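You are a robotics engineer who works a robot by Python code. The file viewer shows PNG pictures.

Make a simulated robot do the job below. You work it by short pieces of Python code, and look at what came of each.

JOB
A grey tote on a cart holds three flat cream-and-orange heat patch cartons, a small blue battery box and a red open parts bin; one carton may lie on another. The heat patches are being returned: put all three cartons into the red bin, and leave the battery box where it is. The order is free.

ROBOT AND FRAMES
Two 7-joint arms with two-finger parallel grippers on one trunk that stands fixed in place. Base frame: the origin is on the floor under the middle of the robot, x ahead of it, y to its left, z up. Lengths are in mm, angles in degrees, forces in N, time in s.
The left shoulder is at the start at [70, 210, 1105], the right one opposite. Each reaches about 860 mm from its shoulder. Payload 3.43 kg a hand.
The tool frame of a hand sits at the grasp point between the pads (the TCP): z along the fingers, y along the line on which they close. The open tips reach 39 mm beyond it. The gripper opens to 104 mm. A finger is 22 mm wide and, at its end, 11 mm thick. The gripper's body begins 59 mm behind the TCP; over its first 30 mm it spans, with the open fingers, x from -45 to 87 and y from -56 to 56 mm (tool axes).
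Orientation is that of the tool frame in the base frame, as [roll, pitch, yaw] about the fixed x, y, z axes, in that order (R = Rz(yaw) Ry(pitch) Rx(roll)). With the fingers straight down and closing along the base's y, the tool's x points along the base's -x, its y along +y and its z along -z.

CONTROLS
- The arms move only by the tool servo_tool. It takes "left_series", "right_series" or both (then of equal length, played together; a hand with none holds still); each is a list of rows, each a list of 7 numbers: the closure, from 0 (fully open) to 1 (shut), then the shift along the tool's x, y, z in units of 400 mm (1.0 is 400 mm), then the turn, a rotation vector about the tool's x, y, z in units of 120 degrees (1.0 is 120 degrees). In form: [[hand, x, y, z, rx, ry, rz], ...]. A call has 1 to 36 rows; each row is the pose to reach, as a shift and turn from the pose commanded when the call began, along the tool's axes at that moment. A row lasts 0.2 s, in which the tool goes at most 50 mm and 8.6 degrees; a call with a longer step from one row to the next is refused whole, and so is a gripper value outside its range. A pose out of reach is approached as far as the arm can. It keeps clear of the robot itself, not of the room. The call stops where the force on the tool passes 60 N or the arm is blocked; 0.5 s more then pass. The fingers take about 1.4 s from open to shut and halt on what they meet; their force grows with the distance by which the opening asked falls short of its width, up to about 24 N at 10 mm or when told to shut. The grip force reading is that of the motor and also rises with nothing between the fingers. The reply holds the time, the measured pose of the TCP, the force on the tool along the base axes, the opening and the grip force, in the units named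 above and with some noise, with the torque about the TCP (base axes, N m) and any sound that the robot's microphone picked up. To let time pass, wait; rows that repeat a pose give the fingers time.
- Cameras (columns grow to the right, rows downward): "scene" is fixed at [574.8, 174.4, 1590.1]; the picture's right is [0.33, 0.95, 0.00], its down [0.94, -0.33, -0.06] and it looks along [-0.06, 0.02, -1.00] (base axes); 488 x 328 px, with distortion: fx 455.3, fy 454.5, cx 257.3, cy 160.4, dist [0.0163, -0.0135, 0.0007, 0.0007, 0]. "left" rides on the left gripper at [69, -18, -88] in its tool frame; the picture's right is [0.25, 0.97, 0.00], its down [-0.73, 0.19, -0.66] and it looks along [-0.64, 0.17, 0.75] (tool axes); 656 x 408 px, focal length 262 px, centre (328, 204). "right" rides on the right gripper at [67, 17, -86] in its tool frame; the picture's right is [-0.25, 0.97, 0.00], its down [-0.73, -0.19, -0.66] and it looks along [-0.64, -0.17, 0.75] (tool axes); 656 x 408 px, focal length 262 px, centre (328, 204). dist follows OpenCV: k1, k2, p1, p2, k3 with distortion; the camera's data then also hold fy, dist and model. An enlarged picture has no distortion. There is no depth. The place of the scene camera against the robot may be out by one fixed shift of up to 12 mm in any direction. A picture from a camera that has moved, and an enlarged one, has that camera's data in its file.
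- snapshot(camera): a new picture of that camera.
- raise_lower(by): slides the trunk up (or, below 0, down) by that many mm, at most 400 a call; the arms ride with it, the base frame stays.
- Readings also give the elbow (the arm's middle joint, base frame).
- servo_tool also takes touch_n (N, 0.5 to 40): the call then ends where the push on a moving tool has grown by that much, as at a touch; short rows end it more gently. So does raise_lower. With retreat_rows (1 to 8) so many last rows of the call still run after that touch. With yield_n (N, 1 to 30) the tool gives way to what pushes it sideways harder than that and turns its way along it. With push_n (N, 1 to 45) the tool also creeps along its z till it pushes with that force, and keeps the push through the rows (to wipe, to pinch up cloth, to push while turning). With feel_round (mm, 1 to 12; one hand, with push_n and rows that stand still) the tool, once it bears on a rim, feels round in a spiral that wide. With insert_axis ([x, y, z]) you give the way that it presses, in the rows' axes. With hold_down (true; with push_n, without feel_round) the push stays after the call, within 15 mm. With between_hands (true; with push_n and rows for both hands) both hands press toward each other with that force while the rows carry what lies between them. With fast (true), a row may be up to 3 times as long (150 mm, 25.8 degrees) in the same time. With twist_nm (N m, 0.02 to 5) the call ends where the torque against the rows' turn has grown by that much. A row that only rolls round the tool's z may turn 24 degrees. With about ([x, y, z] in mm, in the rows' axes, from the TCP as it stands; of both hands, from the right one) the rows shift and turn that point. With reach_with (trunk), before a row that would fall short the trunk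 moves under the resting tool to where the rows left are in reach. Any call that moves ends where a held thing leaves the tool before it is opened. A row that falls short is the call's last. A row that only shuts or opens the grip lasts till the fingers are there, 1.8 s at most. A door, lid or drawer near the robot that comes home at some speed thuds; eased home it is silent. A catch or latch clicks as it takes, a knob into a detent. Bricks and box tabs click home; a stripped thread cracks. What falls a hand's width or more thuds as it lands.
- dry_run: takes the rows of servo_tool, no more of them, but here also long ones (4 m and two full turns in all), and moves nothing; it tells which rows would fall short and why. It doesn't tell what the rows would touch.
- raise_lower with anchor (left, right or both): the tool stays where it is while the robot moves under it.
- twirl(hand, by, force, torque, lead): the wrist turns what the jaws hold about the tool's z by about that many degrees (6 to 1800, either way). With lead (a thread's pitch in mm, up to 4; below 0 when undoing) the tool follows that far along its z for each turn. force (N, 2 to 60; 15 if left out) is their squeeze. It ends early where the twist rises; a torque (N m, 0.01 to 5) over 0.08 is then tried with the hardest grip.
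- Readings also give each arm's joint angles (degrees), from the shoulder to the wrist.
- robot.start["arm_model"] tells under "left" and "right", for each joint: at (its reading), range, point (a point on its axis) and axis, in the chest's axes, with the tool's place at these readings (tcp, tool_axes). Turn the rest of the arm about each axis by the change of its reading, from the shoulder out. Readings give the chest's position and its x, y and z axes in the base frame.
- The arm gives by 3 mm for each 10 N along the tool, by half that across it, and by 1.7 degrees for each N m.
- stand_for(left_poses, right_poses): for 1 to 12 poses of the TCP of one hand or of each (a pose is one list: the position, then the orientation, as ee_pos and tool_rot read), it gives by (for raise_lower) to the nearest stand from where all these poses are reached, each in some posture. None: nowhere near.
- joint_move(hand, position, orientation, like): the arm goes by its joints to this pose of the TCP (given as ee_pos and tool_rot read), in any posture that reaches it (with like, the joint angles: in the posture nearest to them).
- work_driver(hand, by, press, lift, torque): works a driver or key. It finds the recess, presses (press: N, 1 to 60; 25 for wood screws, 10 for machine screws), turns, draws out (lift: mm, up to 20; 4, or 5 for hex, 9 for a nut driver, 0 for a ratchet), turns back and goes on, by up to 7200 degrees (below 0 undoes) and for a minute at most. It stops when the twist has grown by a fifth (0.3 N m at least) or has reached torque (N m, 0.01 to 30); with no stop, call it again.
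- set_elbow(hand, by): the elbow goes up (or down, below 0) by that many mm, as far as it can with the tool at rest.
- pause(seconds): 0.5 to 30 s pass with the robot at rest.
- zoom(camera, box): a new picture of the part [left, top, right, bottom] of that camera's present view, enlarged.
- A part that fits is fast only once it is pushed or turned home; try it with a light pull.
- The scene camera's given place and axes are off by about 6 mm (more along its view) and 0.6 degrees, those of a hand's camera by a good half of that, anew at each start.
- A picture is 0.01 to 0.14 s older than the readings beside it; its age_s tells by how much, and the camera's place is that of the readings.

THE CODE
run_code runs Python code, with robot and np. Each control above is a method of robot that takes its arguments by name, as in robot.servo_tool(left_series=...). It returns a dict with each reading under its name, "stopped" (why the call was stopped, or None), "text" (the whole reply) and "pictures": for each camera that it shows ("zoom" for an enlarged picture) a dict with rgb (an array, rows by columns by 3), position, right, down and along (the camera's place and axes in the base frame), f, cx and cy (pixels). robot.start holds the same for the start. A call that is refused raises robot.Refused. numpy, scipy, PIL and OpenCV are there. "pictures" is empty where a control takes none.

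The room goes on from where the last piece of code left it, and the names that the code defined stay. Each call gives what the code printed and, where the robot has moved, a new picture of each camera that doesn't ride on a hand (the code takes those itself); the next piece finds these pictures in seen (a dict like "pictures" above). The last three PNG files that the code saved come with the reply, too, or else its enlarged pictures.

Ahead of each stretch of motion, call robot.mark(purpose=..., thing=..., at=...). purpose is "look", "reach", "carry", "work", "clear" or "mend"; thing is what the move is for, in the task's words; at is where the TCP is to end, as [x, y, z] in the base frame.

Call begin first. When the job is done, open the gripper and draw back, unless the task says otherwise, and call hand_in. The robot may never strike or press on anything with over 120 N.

Request:
begin()

```text
The code runs in /workdir/runs/start0.
time_s: 0.0
left_ee_pos: [356.6, 475.6, 939.3]
left_tool_rot: [-179.9, -0.1, -180.0]
left_force: [0.3, 0.4, 0.0]
left_ft_torque: [0.01, -0.02, -0.01]
left_width: 104.1
left_gripper_force: 0.1
left_joint angles: [-10.5, 120.0, 2.7, 116.2, -68.1, 22.2, 124.1]
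left_elbow: [131.1, 515.1, 1276.5]
right_ee_pos: [376.3, 25.0, 976.5]
right_tool_rot: [-179.9, 0.0, 179.9]
right_force: [0.6, 0.4, 1.5]
right_ft_torque: [0.02, -0.03, -0.02]
right_width: 104.1
right_gripper_force: 0.1
right_joint angles: [131.0, 3.3, -107.4, 117.0, -57.5, 29.7, -153.9]
right_elbow: [346.9, -198.8, 1331.0]
trunk travel left (down, up): [-600.0, 340.0]
chest position: [3.2, 3.0, 1104.5]
chest axes: [[1.0, 0.0, -0.003], [0.0, 1.0, -0.0021], [0.003, 0.0021, 1.0]]
at 0 s; pictures: scene
```

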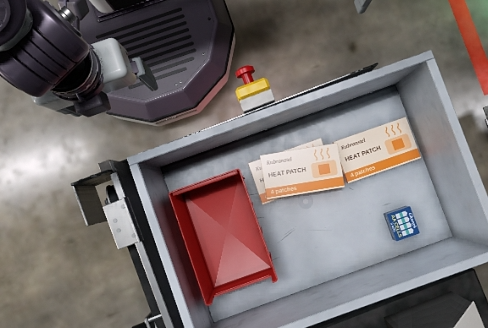

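```python
from PIL import Image
import json
print(robot.start.keys())
print({k:v for k,v in robot.start['pictures']['scene'].items() if k!='rgb'})
print(robot.start['arm_model'])
z=robot.zoom(camera='scene',box=[230,100,440,240])
Image.fromarray(z['pictures']['zoom']['rgb']).save('z1.png')
print({k:v for k,v in z['pictures']['zoom'].items() if k!='rgb'}, z['pictures']['zoom']['rgb'].shape)
L=robot.snapshot(camera='left'); R=robot.snapshot(camera='right')
Image.fromarray(L['pictures']['left']['rgb']).save('l.png')
Image.fromarray(R['pictures']['right']['rgb']).save('r.png')
print(L['text'])
print({k:v for k,v in L['pictures']['left'].items() if k!='rgb'})
print({k:v for k,v in R['pictures']['right'].items() if k!='rgb'})
```

```text
dict_keys(['stopped', 'text', 'time_s', 'left_ee_pos', 'left_tool_rot', 'left_force', 'left_ft_torque', 'left_width', 'left_gripper_force', 'left_joint angles', 'left_elbow', 'right_ee_pos', 'right_tool_rot', 'right_force', 'right_ft_torque', 'right_width', 'right_gripper_force', 'right_joint angles', 'right_elbow', 'trunk travel left (down, up)', 'chest position', 'chest axes', 'pictures', 'arm_model'])
{'position': array([ 574.8,  174.4, 1590.1]), 'right': array([0.3259, 0.9454, 0.    ]), 'down': array([ 0.9434, -0.3253, -0.0643]), 'along': array([-0.0608,  0.021 , -0.9979]), 'f': 455.3, 'cx': 257.3, 'cy': 160.4, 'fy': 454.5, 'dist': array([ 0.0163, -0.0135,  0.0007,  0.0007,  0.    ]), 'model': 'radial', 'age_s': 0.124}
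{'left': {'at': [-10.51, 120.04, 2.71, 116.18, -68.08, 22.16, 124.11], 'range': [[-66.0, 170.0], [-23.0, 147.0], [-147.0, 147.0], [2.0, 144.0], [-84.0, 84.0], [-115.0, 115.0], [-172.0, 172.0]], 'point': [[66.7, 136.5, 0.7], [66.7, 207.1, 0.9], [76.3, 299.3, 53.6], [128.6, 513.5, 172.2], [333.7, 446.9, 107.3], [350.1, 470.8, 37.3], [350.3, 470.9, -17.7]], 'axis': [[0.0, -1.0, -0.0021], [0.9838, 0.0004, -0.1795], [-0.0899, -0.8646, -0.4944], [-0.1087, 0.502, -0.858], [-0.5175, -0.7655, -0.3823], [-0.828, 0.5608, -0.0022], [-0.0049, -0.0033, 1.0]], 'slides': [False, False, False, False, False, False, False], 'tcp': [351.0, 471.4, -162.2], 'tool_axes': [[-1.0, 0.0, -0.0049], [0.0, 1.0, 0.0033], [0.0049, 0.0033, -1.0]]}, 'right': {'at': [131.01, 3.29, -107.37, 117.01, -57.49, 29.68, -153.93], 'range': [[-66.0, 170.0], [-23.0, 147.0], [-147.0, 147.0], [2.0, 144.0], [-84.0, 84.0], [-115.0, 115.0], [-172.0, 172.0]], 'point': [[66.7, -141.2, 0.1], [66.7, -211.9, 0.0], [146.8, -218.1, 70.0], [340.8, -203.9, 227.7], [335.4, 3.1, 139.2], [369.5, 19.8, 73.7], [369.8, 20.0, 18.7]], 'axis': [[0.0, -1.0, -0.0021], [0.6584, 0.0016, -0.7527], [0.7514, -0.0587, 0.6572], [-0.6155, 0.2964, 0.7303], [0.7774, 0.3805, 0.5008], [-0.4399, 0.898, 0.0006], [0.0055, 0.0033, -1.0]], 'slides': [False, False, False, False, False, False, False], 'tcp': [370.6, 20.5, -125.8], 'tool_axes': [[-1.0, -0.0005, -0.0055], [-0.0005, 1.0, 0.0033], [0.0055, 0.0033, -1.0]]}}
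{'position': array([ 574.8,  174.4, 1590.1]), 'right': array([0.3259, 0.9454, 0.    ]), 'down': array([ 0.9434, -0.3253, -0.0643]), 'along': array([-0.0608,  0.021 , -0.9979]), 'f': 1060.9, 'cx': 63.5, 'cy': 141.3, 'age_s': 0.124} (327, 488, 3)
taken
{'position': array([ 288.8,  458.4, 1026.4]), 'right': array([-2.525e-01,  9.676e-01, -4.000e-04]), 'down': array([0.7315, 0.1912, 0.6545]), 'along': array([ 0.6334,  0.1649, -0.7561]), 'f': 261.7, 'cx': 328.0, 'cy': 204.0, 'age_s': 0.028}
{'position': array([ 310.6,   42. , 1063.1]), 'right': array([0.2519, 0.9677, 0.    ]), 'down': array([ 0.7301, -0.1901,  0.6564]), 'along': array([ 0.6352, -0.1655, -0.7544]), 'f': 261.7, 'cx': 328.0, 'cy': 204.0, 'age_s': 0.03}
at 0 s; pictures: z1.png, l.png, r.png
```

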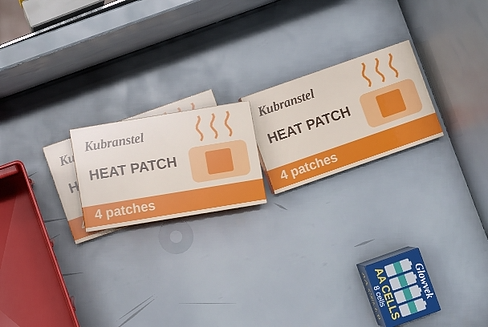

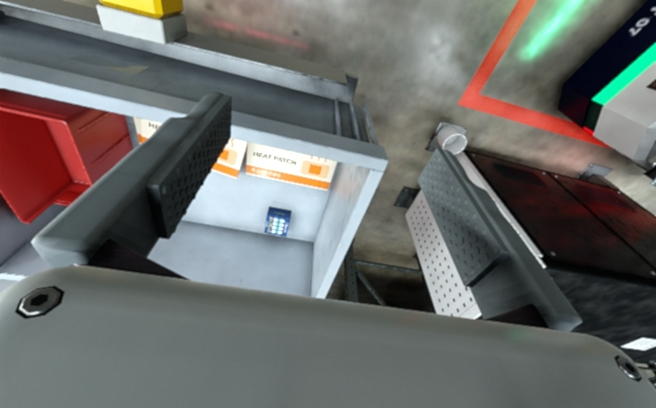

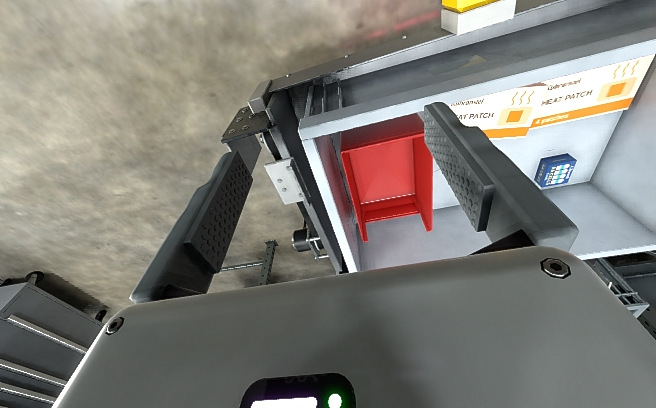

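```python
P={}
def zz(name,cam,box,scale=2):
    z=robot.zoom(camera=cam,box=box)['pictures']['zoom']
    P[name]=z
    im=Image.fromarray(z['rgb']); im=im.resize((im.width*scale,im.height*scale),Image.LANCZOS); im.save(name+'.png')
    print(name,z['rgb'].shape,{k:v for k,v in z.items() if k!='rgb'})
    return z
P['L0']=L['pictures']['left'];P['R0']=R['pictures']['right'];P['S0']=robot.start['pictures']['scene']
zz('s1','scene',[240,110,430,237])
zz('l1','left',[190,110,400,250])
zz('r1','right',[430,40,656,200])
```

```text
s1 (327, 488, 3) {'position': array([ 574.8,  174.4, 1590.1]), 'right': array([0.3259, 0.9454, 0.    ]), 'down': array([ 0.9434, -0.3253, -0.0643]), 'along': array([-0.0608,  0.021 , -0.9979]), 'f': 1171.8, 'cx': 44.6, 'cy': 129.9, 'age_s': 0.124}
l1 (408, 656, 3) {'position': array([ 288.8,  458.4, 1026.4]), 'right': array([-2.525e-01,  9.676e-01, -4.000e-04]), 'down': array([0.7315, 0.1912, 0.6545]), 'along': array([ 0.6334,  0.1649, -0.7561]), 'f': 762.6, 'cx': 424.2, 'cy': 273.9, 'age_s': 0.028}
r1 (408, 656, 3) {'position': array([ 310.6,   42. , 1063.1]), 'right': array([0.2519, 0.9677, 0.    ]), 'down': array([ 0.7301, -0.1901,  0.6564]), 'along': array([ 0.6352, -0.1655, -0.7544]), 'f': 667.2, 'cx': -180.4, 'cy': 418.2, 'age_s': 0.03}
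at 0 s; pictures: s1.png, l1.png, r1.png
```

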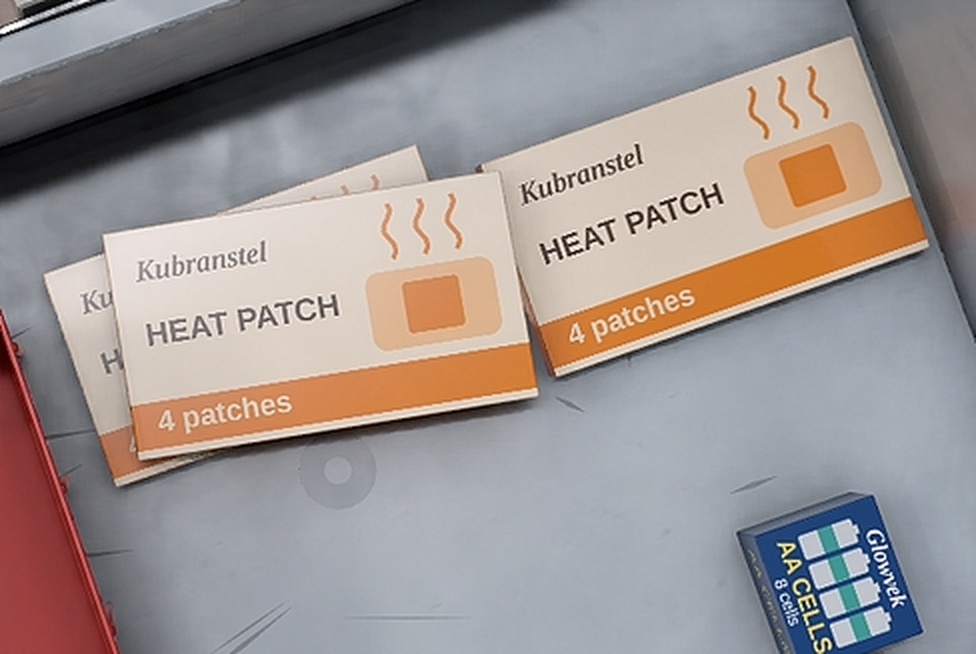

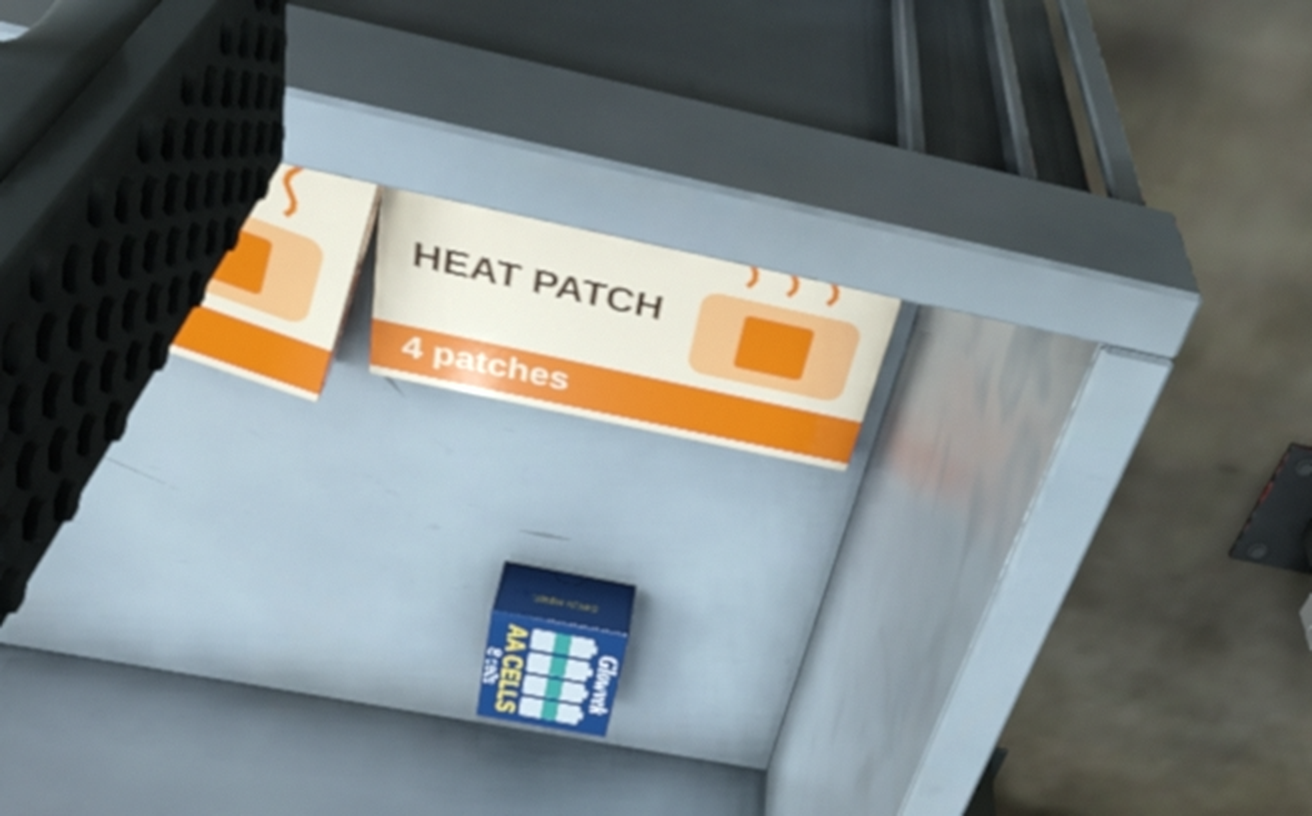

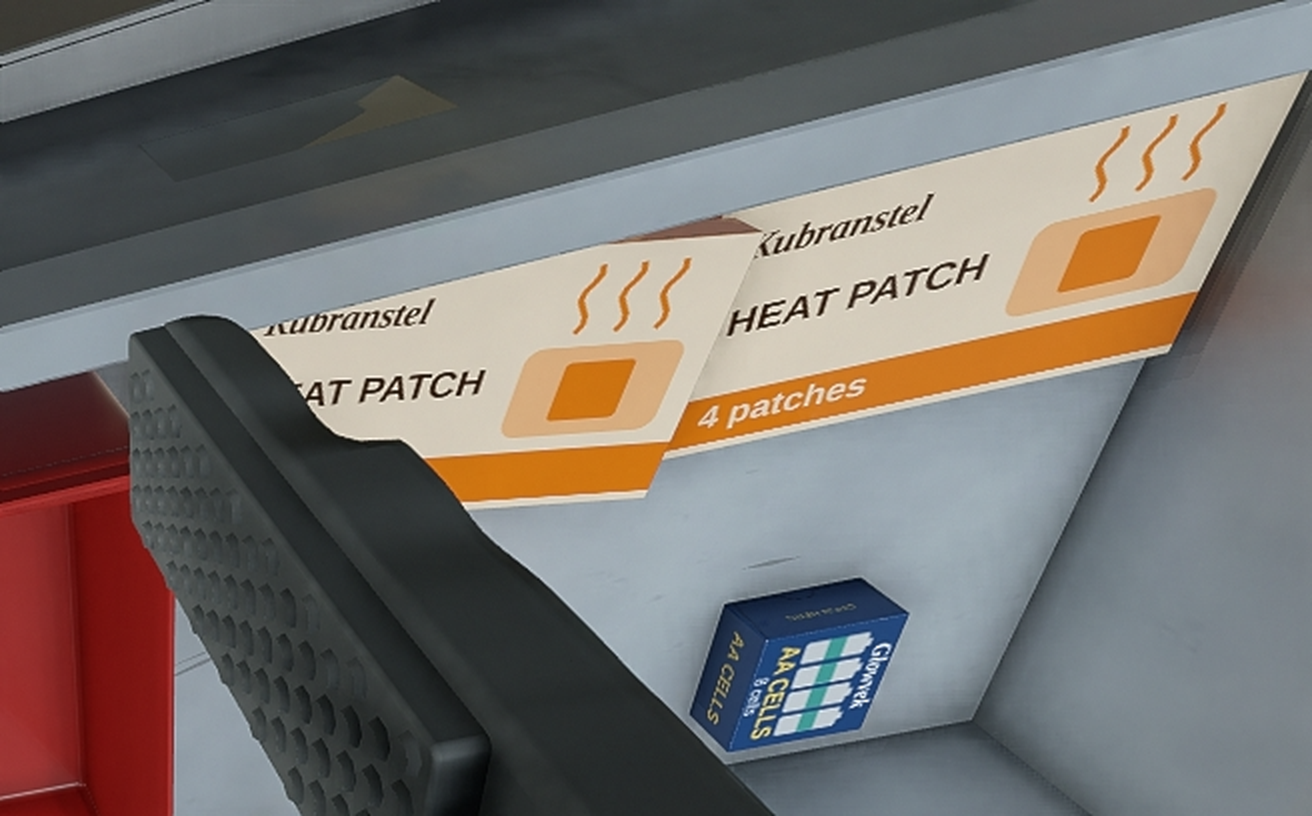

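```python
import cv2
def ray(p,u,v,s=1):
    u=(u+0.5)/s-0.5; v=(v+0.5)/s-0.5
    if 'dist' in p:
        K=np.array([[p['f'],0,p['cx']],[0,p['fy'],p['cy']],[0,0,1]])
        x,y=cv2.undistortPoints(np.array([[[u,v]]],float),K,np.array(p['dist']))[0,0]
    else:
        x=(u-p['cx'])/p['f']; y=(v-p['cy'])/p['f']
    d=np.array(p['along'])+x*np.array(p['right'])+y*np.array(p['down'])
    return np.array(p['position'],float), d/np.linalg.norm(d)
def tri(*obs):
    A=np.zeros((3,3));b=np.zeros(3);rs=[ray(P[n],u,v,s) for n,u,v,s in obs]
    for o,d in rs:
        M=np.eye(3)-np.outer(d,d);A+=M;b+=M@o
    X=np.linalg.solve(A,b)
    return X.round(1),[round(float(np.linalg.norm(np.cross(X-o,d))),1) for o,d in rs]
def onz(n,u,v,z,s=2):
    o,d=ray(P[n],u,v,s); return (o+d*(z-o[2])/d[2]).round(1)
def proj(p,X,s=1):
    r=np.array(X,float)-p['position'];z=r@p['along']
    return ((p['cx']+p['f']*(r@p['right'])/z+.5)*s-.5,(p['cy']+p['f']*(r@p['down'])/z+.5)*s-.5)
print('C3 br',tri(('s1',929,245,2),('l1',846,469,2),('r1',1168,352,2)), tri(('l1',846,469,2),('r1',1168,352,2)))
print('C3 bl',tri(('s1',558,376,2),('l1',369,372,2)))
print('C3 sq',tri(('s1',813,174,2),('l1',773,347,2),('r1',1110,253,2)),tri(('l1',773,347,2),('r1',1110,253,2)))
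print('C1 br',tri(('s1',538,397,2),('l1',318,401,2),('r1',646,497,2)),tri(('l1',318,401,2),('r1',646,497,2)))
print('C1 tr',tri(('s1',498,171,2),('r1',759,231,2)))
print('C1 sq',tri(('s1',434,304,2),('r1',591,390,2)))
print('floor corner',tri(('l1',766,769,2),('r1',973,720,2)))
print('batt top far right',tri(('l1',605,737,2),('r1',857,727,2)))
print('scratch',tri(('s1',752,485,2),('l1',545,535,2),('r1',775,563,2)),tri(('l1',545,535,2),('r1',775,563,2)))
zz('s2','scene',[110,140,320,328])
zz('r2','right',[280,95,470,275])
zz('l2','left',[0,70,200,250])
```

```text
C3 br (array([629.7, 542.7, 574.8]), [4.2, 3.2, 5.6]) (array([638.7, 548.1, 565.3]), [1.7, 1.7])
C3 bl (array([626.5, 370.8, 578.8]), [0.7, 0.7])
C3 sq (array([583.8, 505.1, 575.4]), [3.8, 2.4, 5.2]) (array([590.3, 508.5, 567.9]), [2.1, 2.1])
C1 br (array([633.6, 356. , 593. ]), [2.5, 1.6, 3.3]) (array([638. , 356.6, 588.9]), [1.3, 1.3])
C1 tr (array([537.1, 369.7, 596.2]), [3.3, 3.3])
C1 sq (array([581.1, 324.9, 598.4]), [2.8, 2.8])
floor corner (array([831. , 559.2, 550. ]), [0.2, 0.2])
batt top far right (array([792.8, 480.6, 580.1]), [0.9, 0.9])
scratch (array([702.7, 437.9, 560.8]), [3.1, 2.4, 3.8]) (array([709.8, 440.1, 554.4]), [0.9, 0.9])
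s2 (327, 488, 3) {'position': array([ 574.8,  174.4, 1590.1]), 'right': array([0.3259, 0.9454, 0.    ]), 'down': array([ 0.9434, -0.3253, -0.0643]), 'along': array([-0.0608,  0.021 , -0.9979]), 'f': 793.6, 'cx': 317.5, 'cy': 35.5, 'age_s': 0.124}
r2 (408, 656, 3) {'position': array([ 310.6,   42. , 1063.1]), 'right': array([0.2519, 0.9677, 0.    ]), 'down': array([ 0.7301, -0.1901,  0.6564]), 'along': array([ 0.6352, -0.1655, -0.7544]), 'f': 593.1, 'cx': 221.5, 'cy': 247.1, 'age_s': 0.03}
l2 (408, 656, 3) {'position': array([ 288.8,  458.4, 1026.4]), 'right': array([-2.525e-01,  9.676e-01, -4.000e-04]), 'down': array([0.7315, 0.1912, 0.6545]), 'along': array([ 0.6334,  0.1649, -0.7561]), 'f': 593.1, 'cx': 743.5, 'cy': 303.7, 'age_s': 0.028}
at 0 s; pictures: s2.png, r2.png, l2.png
```

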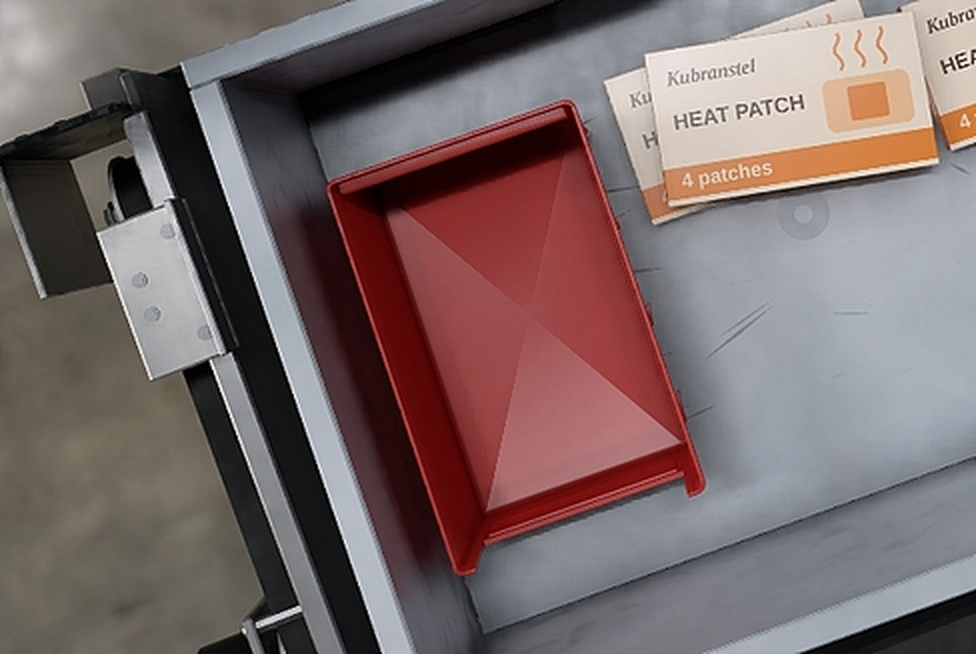

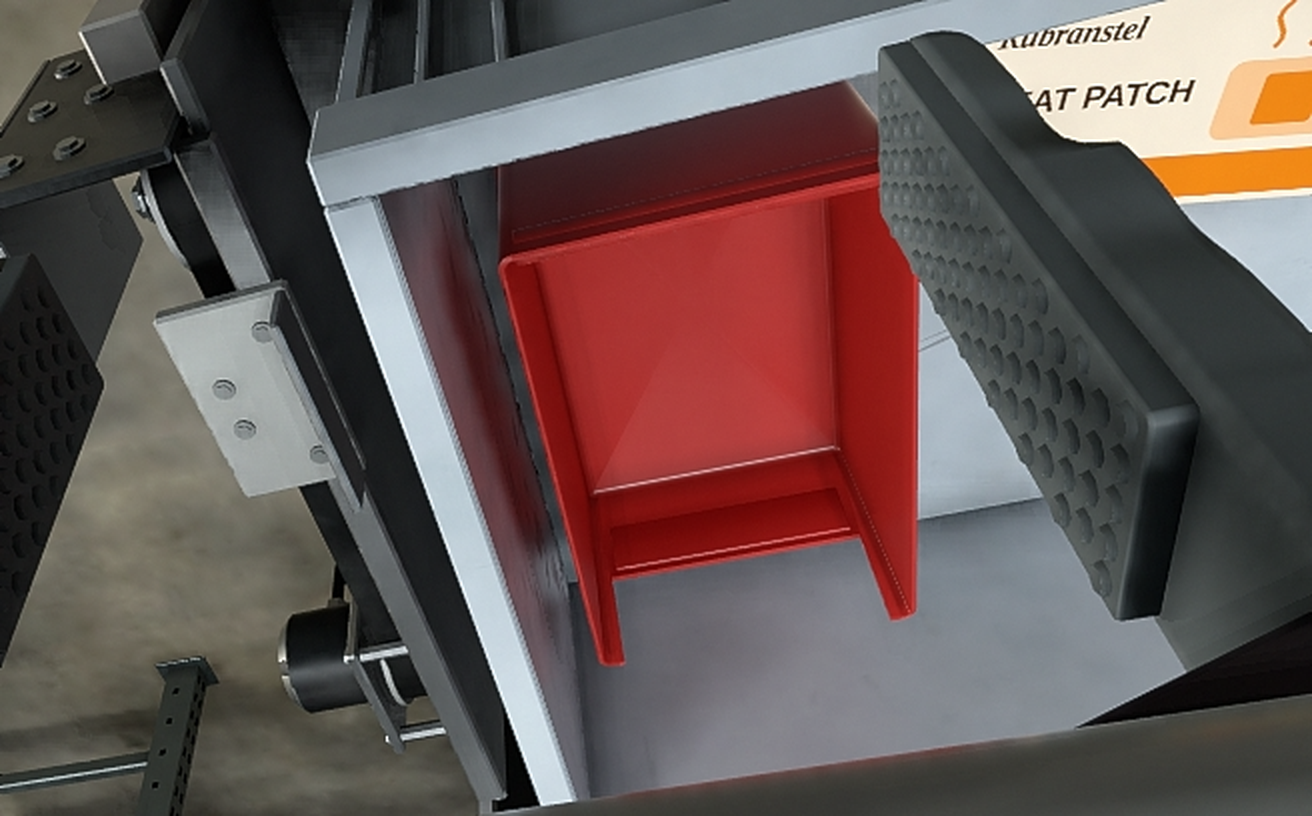

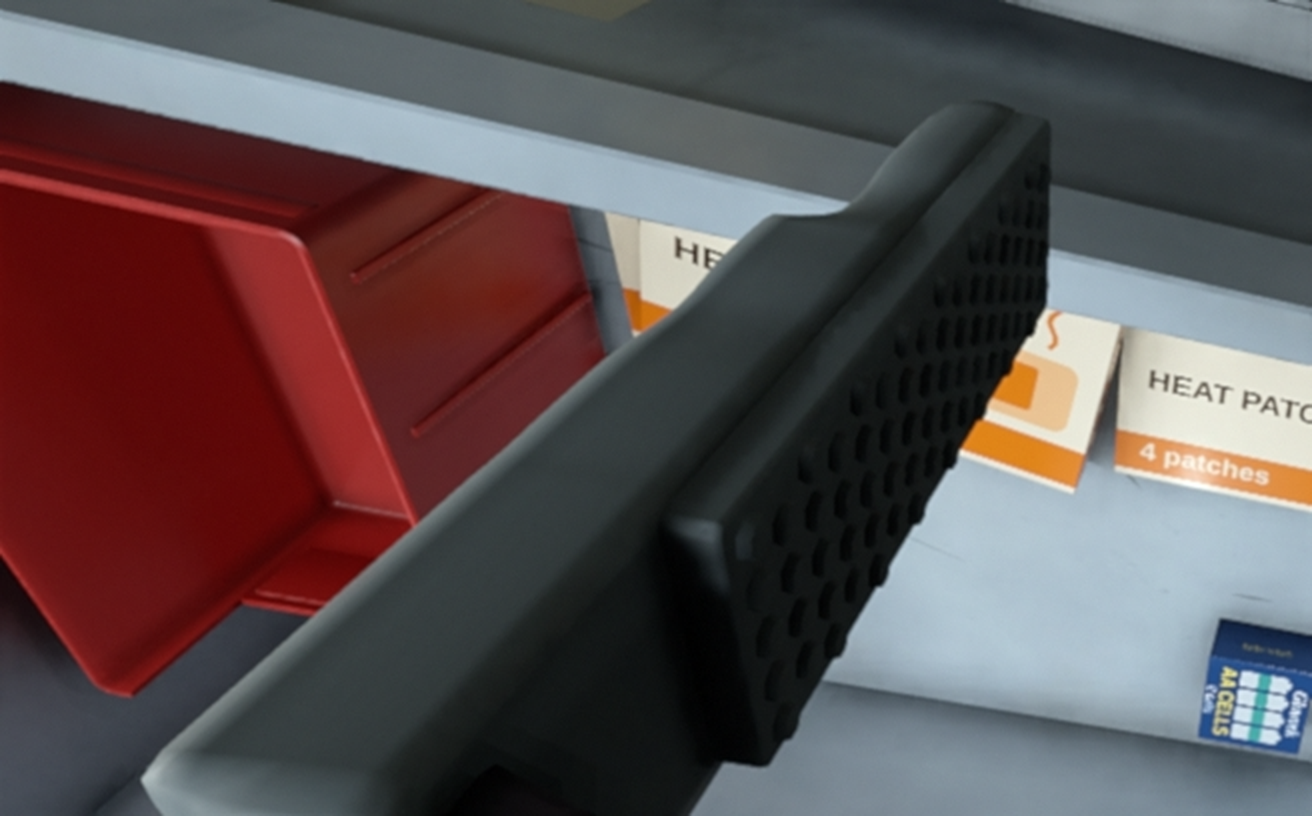

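```python
print('bin near-right top',tri(('s2',330,184,2),('r2',502,260,2)))
print('bin near-left top',tri(('s2',573,101,2),('l2',301,236,2)))
print('bin far-right top',tri(('s2',460,574,2),('r2',606,665,2),('l2',108,692,2)))
print('bin far-left top',tri(('s2',703,490,2),('r2',913,613,2)))
print('bin floor far-right',tri(('s2',487,512,2),('r2',594,492,2),('l2',333,503,2)))
print('bin floor far-left',tri(('s2',682,443,2),('r2',837,448,2)))
print('lip right',tri(('s2',484,546,2),('r2',614,579,2),('l2',243,603,2)))
print('lip left',tri(('s2',683,478,2),('r2',859,538,2)))
print('tote rim inner near-right',tri(('s2',218,82,2),('r2',377,197,2)))
print('tote rim outer near-right',tri(('s2',181,63,2),('r2',308,161,2)))
print('tote floor far-right',tri(('s2',482,634,2),('r2',570,583,2)))
zz('s3','scene',[340,30,488,180])
zz('s4','scene',[340,180,488,328])
z=P['S0']; Image.fromarray(z['rgb']).resize((488*3,328*3),Image.LANCZOS).save('s0.png')
```

```text
bin near-right top (array([523.9,   8.4, 688.1]), [0.4, 0.4])
bin near-left top (array([522.9, 153.3, 685.5]), [1.5, 1.5])
bin far-right top (array([753.4,   8.3, 687.8]), [0.8, 1.8, 1.6])
bin far-left top (array([755.2, 151.9, 683.6]), [0.6, 0.6])
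bin floor far-right (array([745.2,  14.8, 570.4]), [1.5, 0.7, 1.0])
bin floor far-left (array([745.8, 145.8, 570.6]), [1.0, 1.0])
lip right (array([753.2,  17.3, 632. ]), [0.8, 1.4, 1.1])
lip left (array([755.5, 141.5, 629.6]), [0.7, 0.7])
tote rim inner near-right (array([457.4, -16.7, 755.2]), [1.1, 1.1])
tote rim outer near-right (array([441.8, -31.8, 756.3]), [1.0, 1.0])
tote floor far-right (array([818.3, -12.3, 563.2]), [0.1, 0.1])
s3 (327, 488, 3) {'position': array([ 574.8,  174.4, 1590.1]), 'right': array([0.3259, 0.9454, 0.    ]), 'down': array([ 0.9434, -0.3253, -0.0643]), 'along': array([-0.0608,  0.021 , -0.9979]), 'f': 993.7, 'cx': -72.7, 'cy': 284.6, 'age_s': 0.124}
s4 (327, 488, 3) {'position': array([ 574.8,  174.4, 1590.1]), 'right': array([0.3259, 0.9454, 0.    ]), 'down': array([ 0.9434, -0.3253, -0.0643]), 'along': array([-0.0608,  0.021 , -0.9979]), 'f': 1008.5, 'cx': -81.0, 'cy': -43.1, 'age_s': 0.124}
at 0 s; pictures: s3.png, s4.png, s0.png
```

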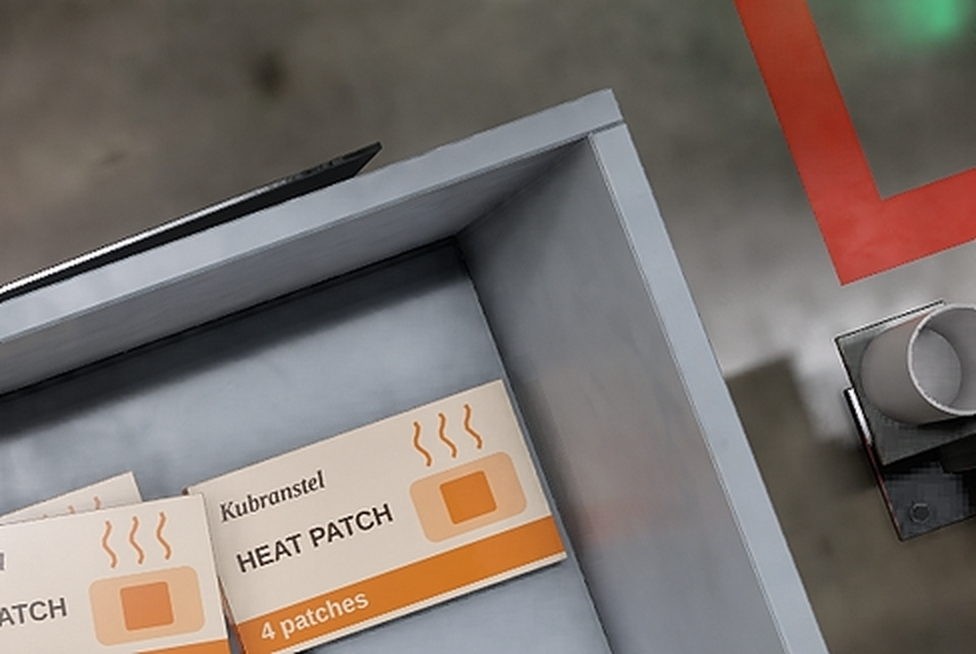

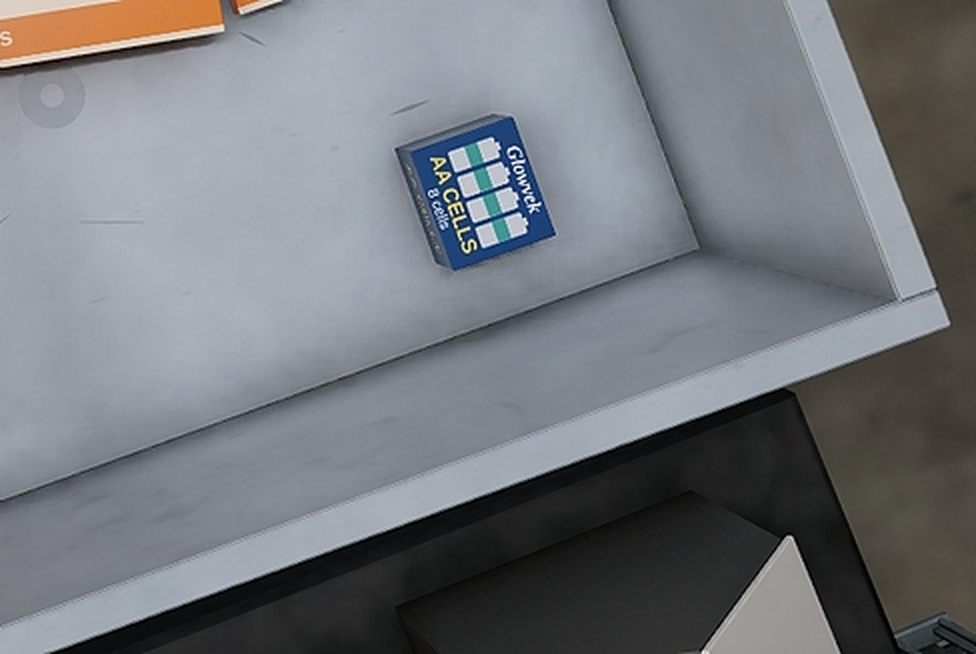

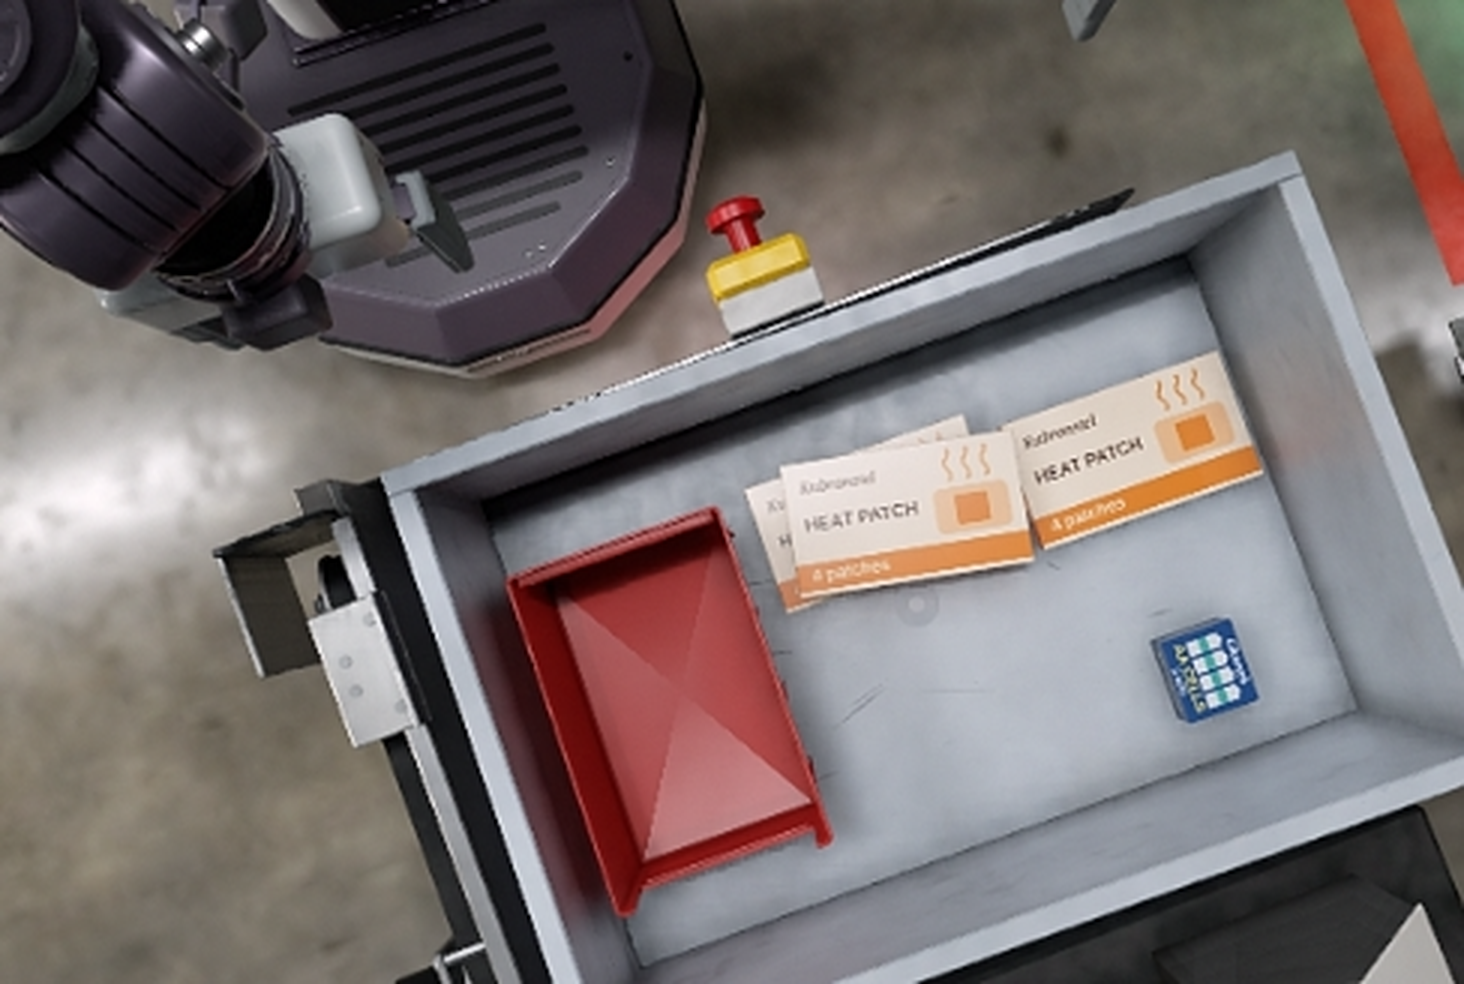

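```python
print('rim outer near-left',tri(('s3',611,89,2),('l1',1200,293,2)))
print('rim inner near-left',tri(('s3',590,136,2),('l1',1100,345,2)))
print('floor far-left',tri(('s4',698,250,2),('l1',766,769,2),('r1',973,720,2)))
print('rim inner far-left',onz('s4',900,300,755))
for zf in (555,562):
  print('floor near-left',onz('s3',456,238,zf),'near right',onz('s2',302,92,zf))
for z in (570,578):
  print(z,'C3',[onz('s1',*p,z) for p in [(484,165),(851,37),(929,245),(558,376)]])
  print(z,'C2',[onz('s1',*p,z) for p in [(44,273),(415,146),(116,486)]])
for z in (590,596):
  print(z,'C1',[onz('s1',*p,z) for p in [(103,234),(498,171),(538,397),(139,460)]])
zz('s5','scene',[320,120,380,195],2)
zz('s6','scene',[240,145,310,215],2)
zz('r3','right',[500,70,580,135],2)
```

```text
rim outer near-left (array([433.5, 570.2, 748.6]), [2.2, 2.2])
rim inner near-left (array([450.1, 554. , 749.8]), [2.3, 2.3])
floor far-left (array([818.6, 553.2, 559.3]), [3.5, 4.0, 4.4])
rim inner far-left [815.5 551.6 755. ]
floor near-left [449.3 553.1 555. ] near right [453.4 -14.1 555. ]
floor near-left [450.1 550.5 562. ] near right [454.3 -12.8 562. ]
570 C3 [array([529.4, 372.5, 570. ]), array([528.7, 543.8, 570. ]), array([625.7, 544.3, 570. ]), array([626.7, 371.9, 570. ])]
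570 C2 [array([511.4, 175.2, 570. ]), array([511.7, 346.8, 570. ]), array([609. , 174.7, 570. ])]
578 C3 [array([529.7, 371. , 578. ]), array([529.1, 540.9, 578. ]), array([625.3, 541.4, 578. ]), array([626.3, 370.4, 578. ])]
578 C2 [array([511.9, 175.2, 578. ]), array([512.2, 345.4, 578. ]), array([608.8, 174.7, 578. ])]
590 C1 [array([505.1, 204.5, 590. ]), array([534.6, 373.4, 590. ]), array([631.3, 357. , 590. ]), array([601.2, 187.5, 590. ])]
596 C1 [array([505.5, 204.3, 596. ]), array([534.9, 372.2, 596. ]), array([630.9, 355.9, 596. ]), array([601. , 187.4, 596. ])]
s5 (327, 488, 3) {'position': array([ 574.8,  174.4, 1590.1]), 'right': array([0.3259, 0.9454, 0.    ]), 'down': array([ 0.9434, -0.3253, -0.0643]), 'along': array([-0.0608,  0.021 , -0.9979]), 'f': 1985.2, 'cx': -159.8, 'cy': 176.3, 'age_s': 0.124}
s6 (327, 488, 3) {'position': array([ 574.8,  174.4, 1590.1]), 'right': array([0.3259, 0.9454, 0.    ]), 'down': array([ 0.9434, -0.3253, -0.0643]), 'along': array([-0.0608,  0.021 , -0.9979]), 'f': 2126.3, 'cx': 161.5, 'cy': 72.1, 'age_s': 0.124}
r3 (408, 656, 3) {'position': array([ 310.6,   42. , 1063.1]), 'right': array([0.2519, 0.9677, 0.    ]), 'down': array([ 0.7301, -0.1901,  0.6564]), 'along': array([ 0.6352, -0.1655, -0.7544]), 'f': 1642.4, 'cx': -1002.7, 'cy': 841.1, 'age_s': 0.03}
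at 0 s; pictures: s5.png, s6.png, r3.png
```

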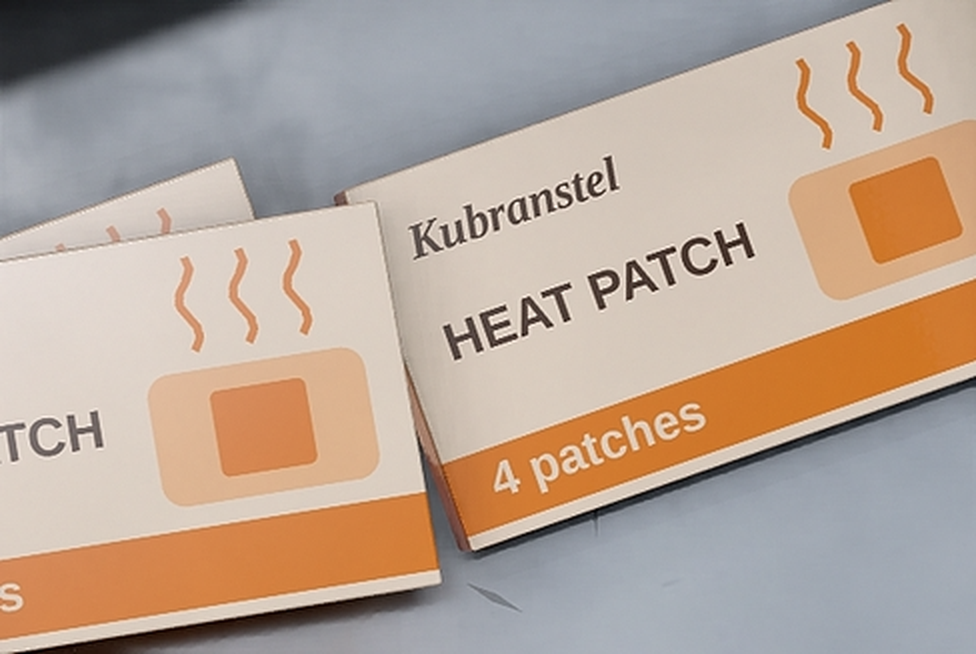

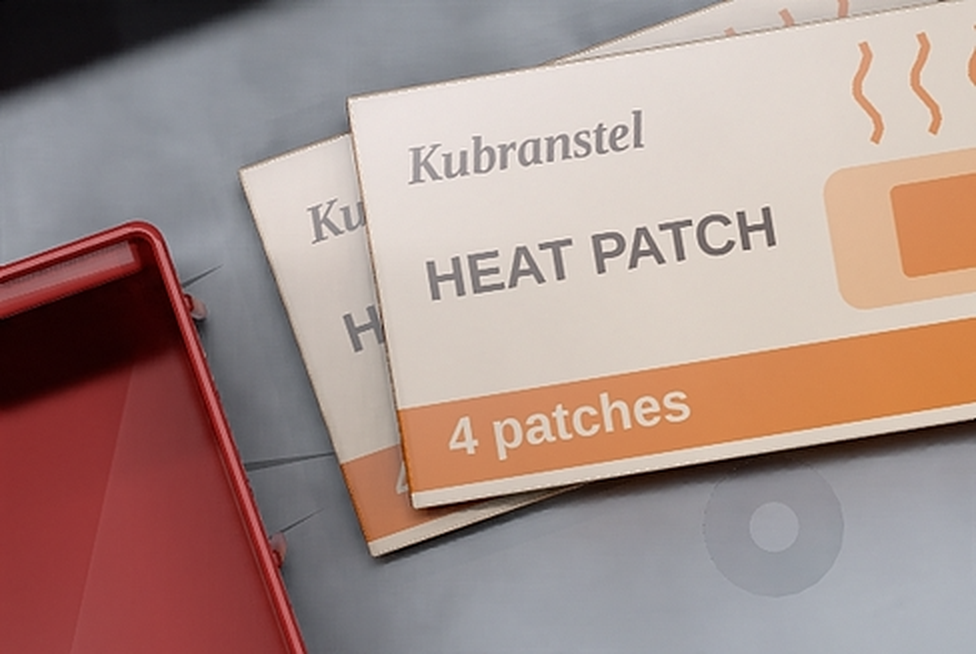

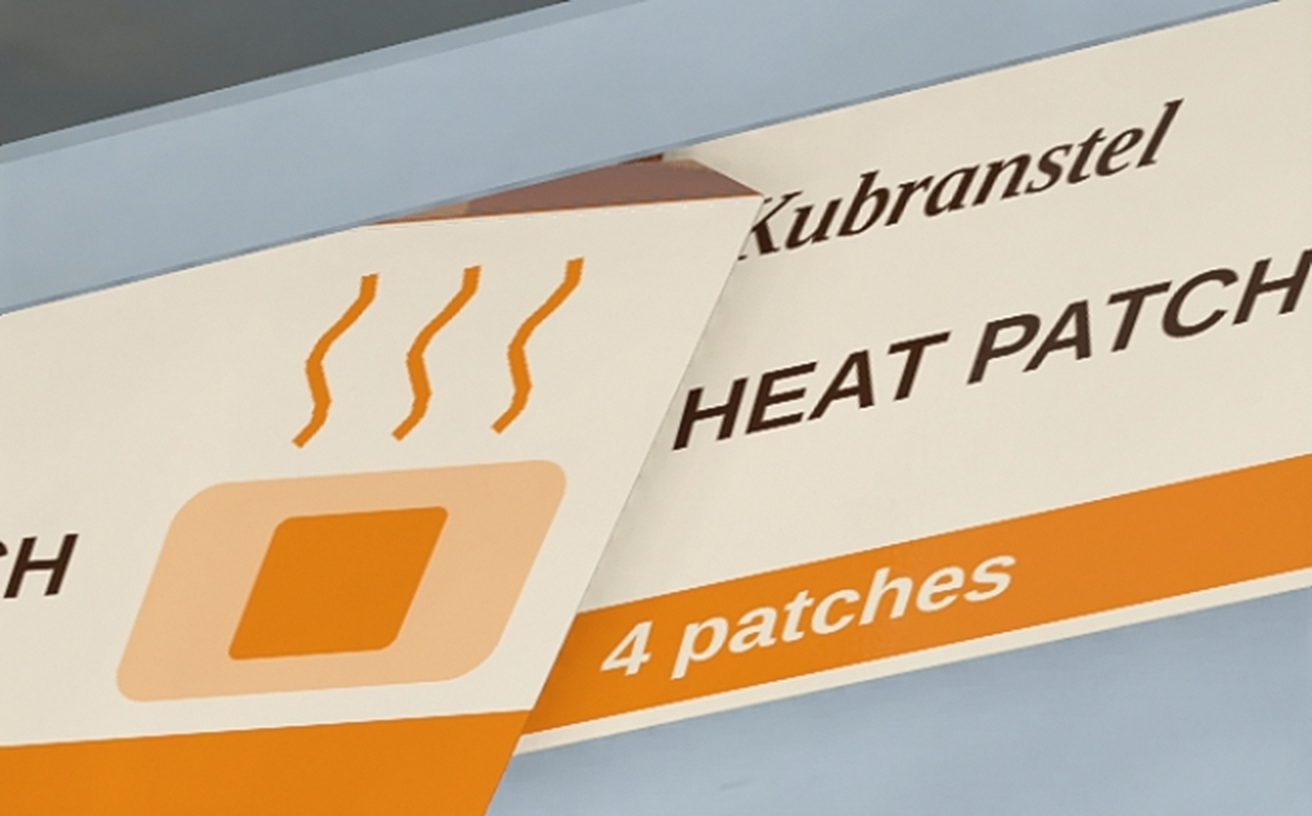

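```python
for yawg,yawb in ((-90,180),(90,180),(-90,0),(90,0)):
    poses=[[568,280,620,180,0,yawg-10],[560,262,598,180,0,yawg],[578,457,598,180,0,yawg],[638,80,612,180,0,yawb],[638,80,770,180,0,yawb],[570,300,780,180,0,yawg]]
    try:
        r=robot.stand_for(left_poses=poses); print('left',yawg,yawb,r['text'])
    except Exception as e: print(e)
    try:
        r=robot.stand_for(right_poses=poses); print('right',yawg,yawb,r['text'])
    except Exception as e: print(e)
zz('s7','scene',[70,20,180,130],2)
zz('r4','right',[380,70,620,270],2)
zz('r5','right',[90,130,330,320],2)
```

```text
left -90 180 by: -200.0
right -90 180 by: None
left 90 180 by: -200.0
right 90 180 by: None
left -90 0 by: -200.0
right -90 0 by: None
left 90 0 by: -200.0
right 90 0 by: None
s7 (327, 488, 3) {'position': array([ 574.8,  174.4, 1590.1]), 'right': array([0.3259, 0.9454, 0.    ]), 'down': array([ 0.9434, -0.3253, -0.0643]), 'along': array([-0.0608,  0.021 , -0.9979]), 'f': 1354.4, 'cx': 637.0, 'cy': 417.8, 'age_s': 0.124}
r4 (408, 656, 3) {'position': array([ 310.6,   42. , 1063.1]), 'right': array([0.2519, 0.9677, 0.    ]), 'down': array([ 0.7301, -0.1901,  0.6564]), 'along': array([ 0.6352, -0.1655, -0.7544]), 'f': 533.8, 'cx': -13.1, 'cy': 273.4, 'age_s': 0.03}
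r5 (408, 656, 3) {'position': array([ 310.6,   42. , 1063.1]), 'right': array([0.2519, 0.9677, 0.    ]), 'down': array([ 0.7301, -0.1901,  0.6564]), 'along': array([ 0.6352, -0.1655, -0.7544]), 'f': 561.9, 'cx': 581.4, 'cy': 158.9, 'age_s': 0.03}
at 0 s; pictures: scene, s7.png, r4.png, r5.png
```

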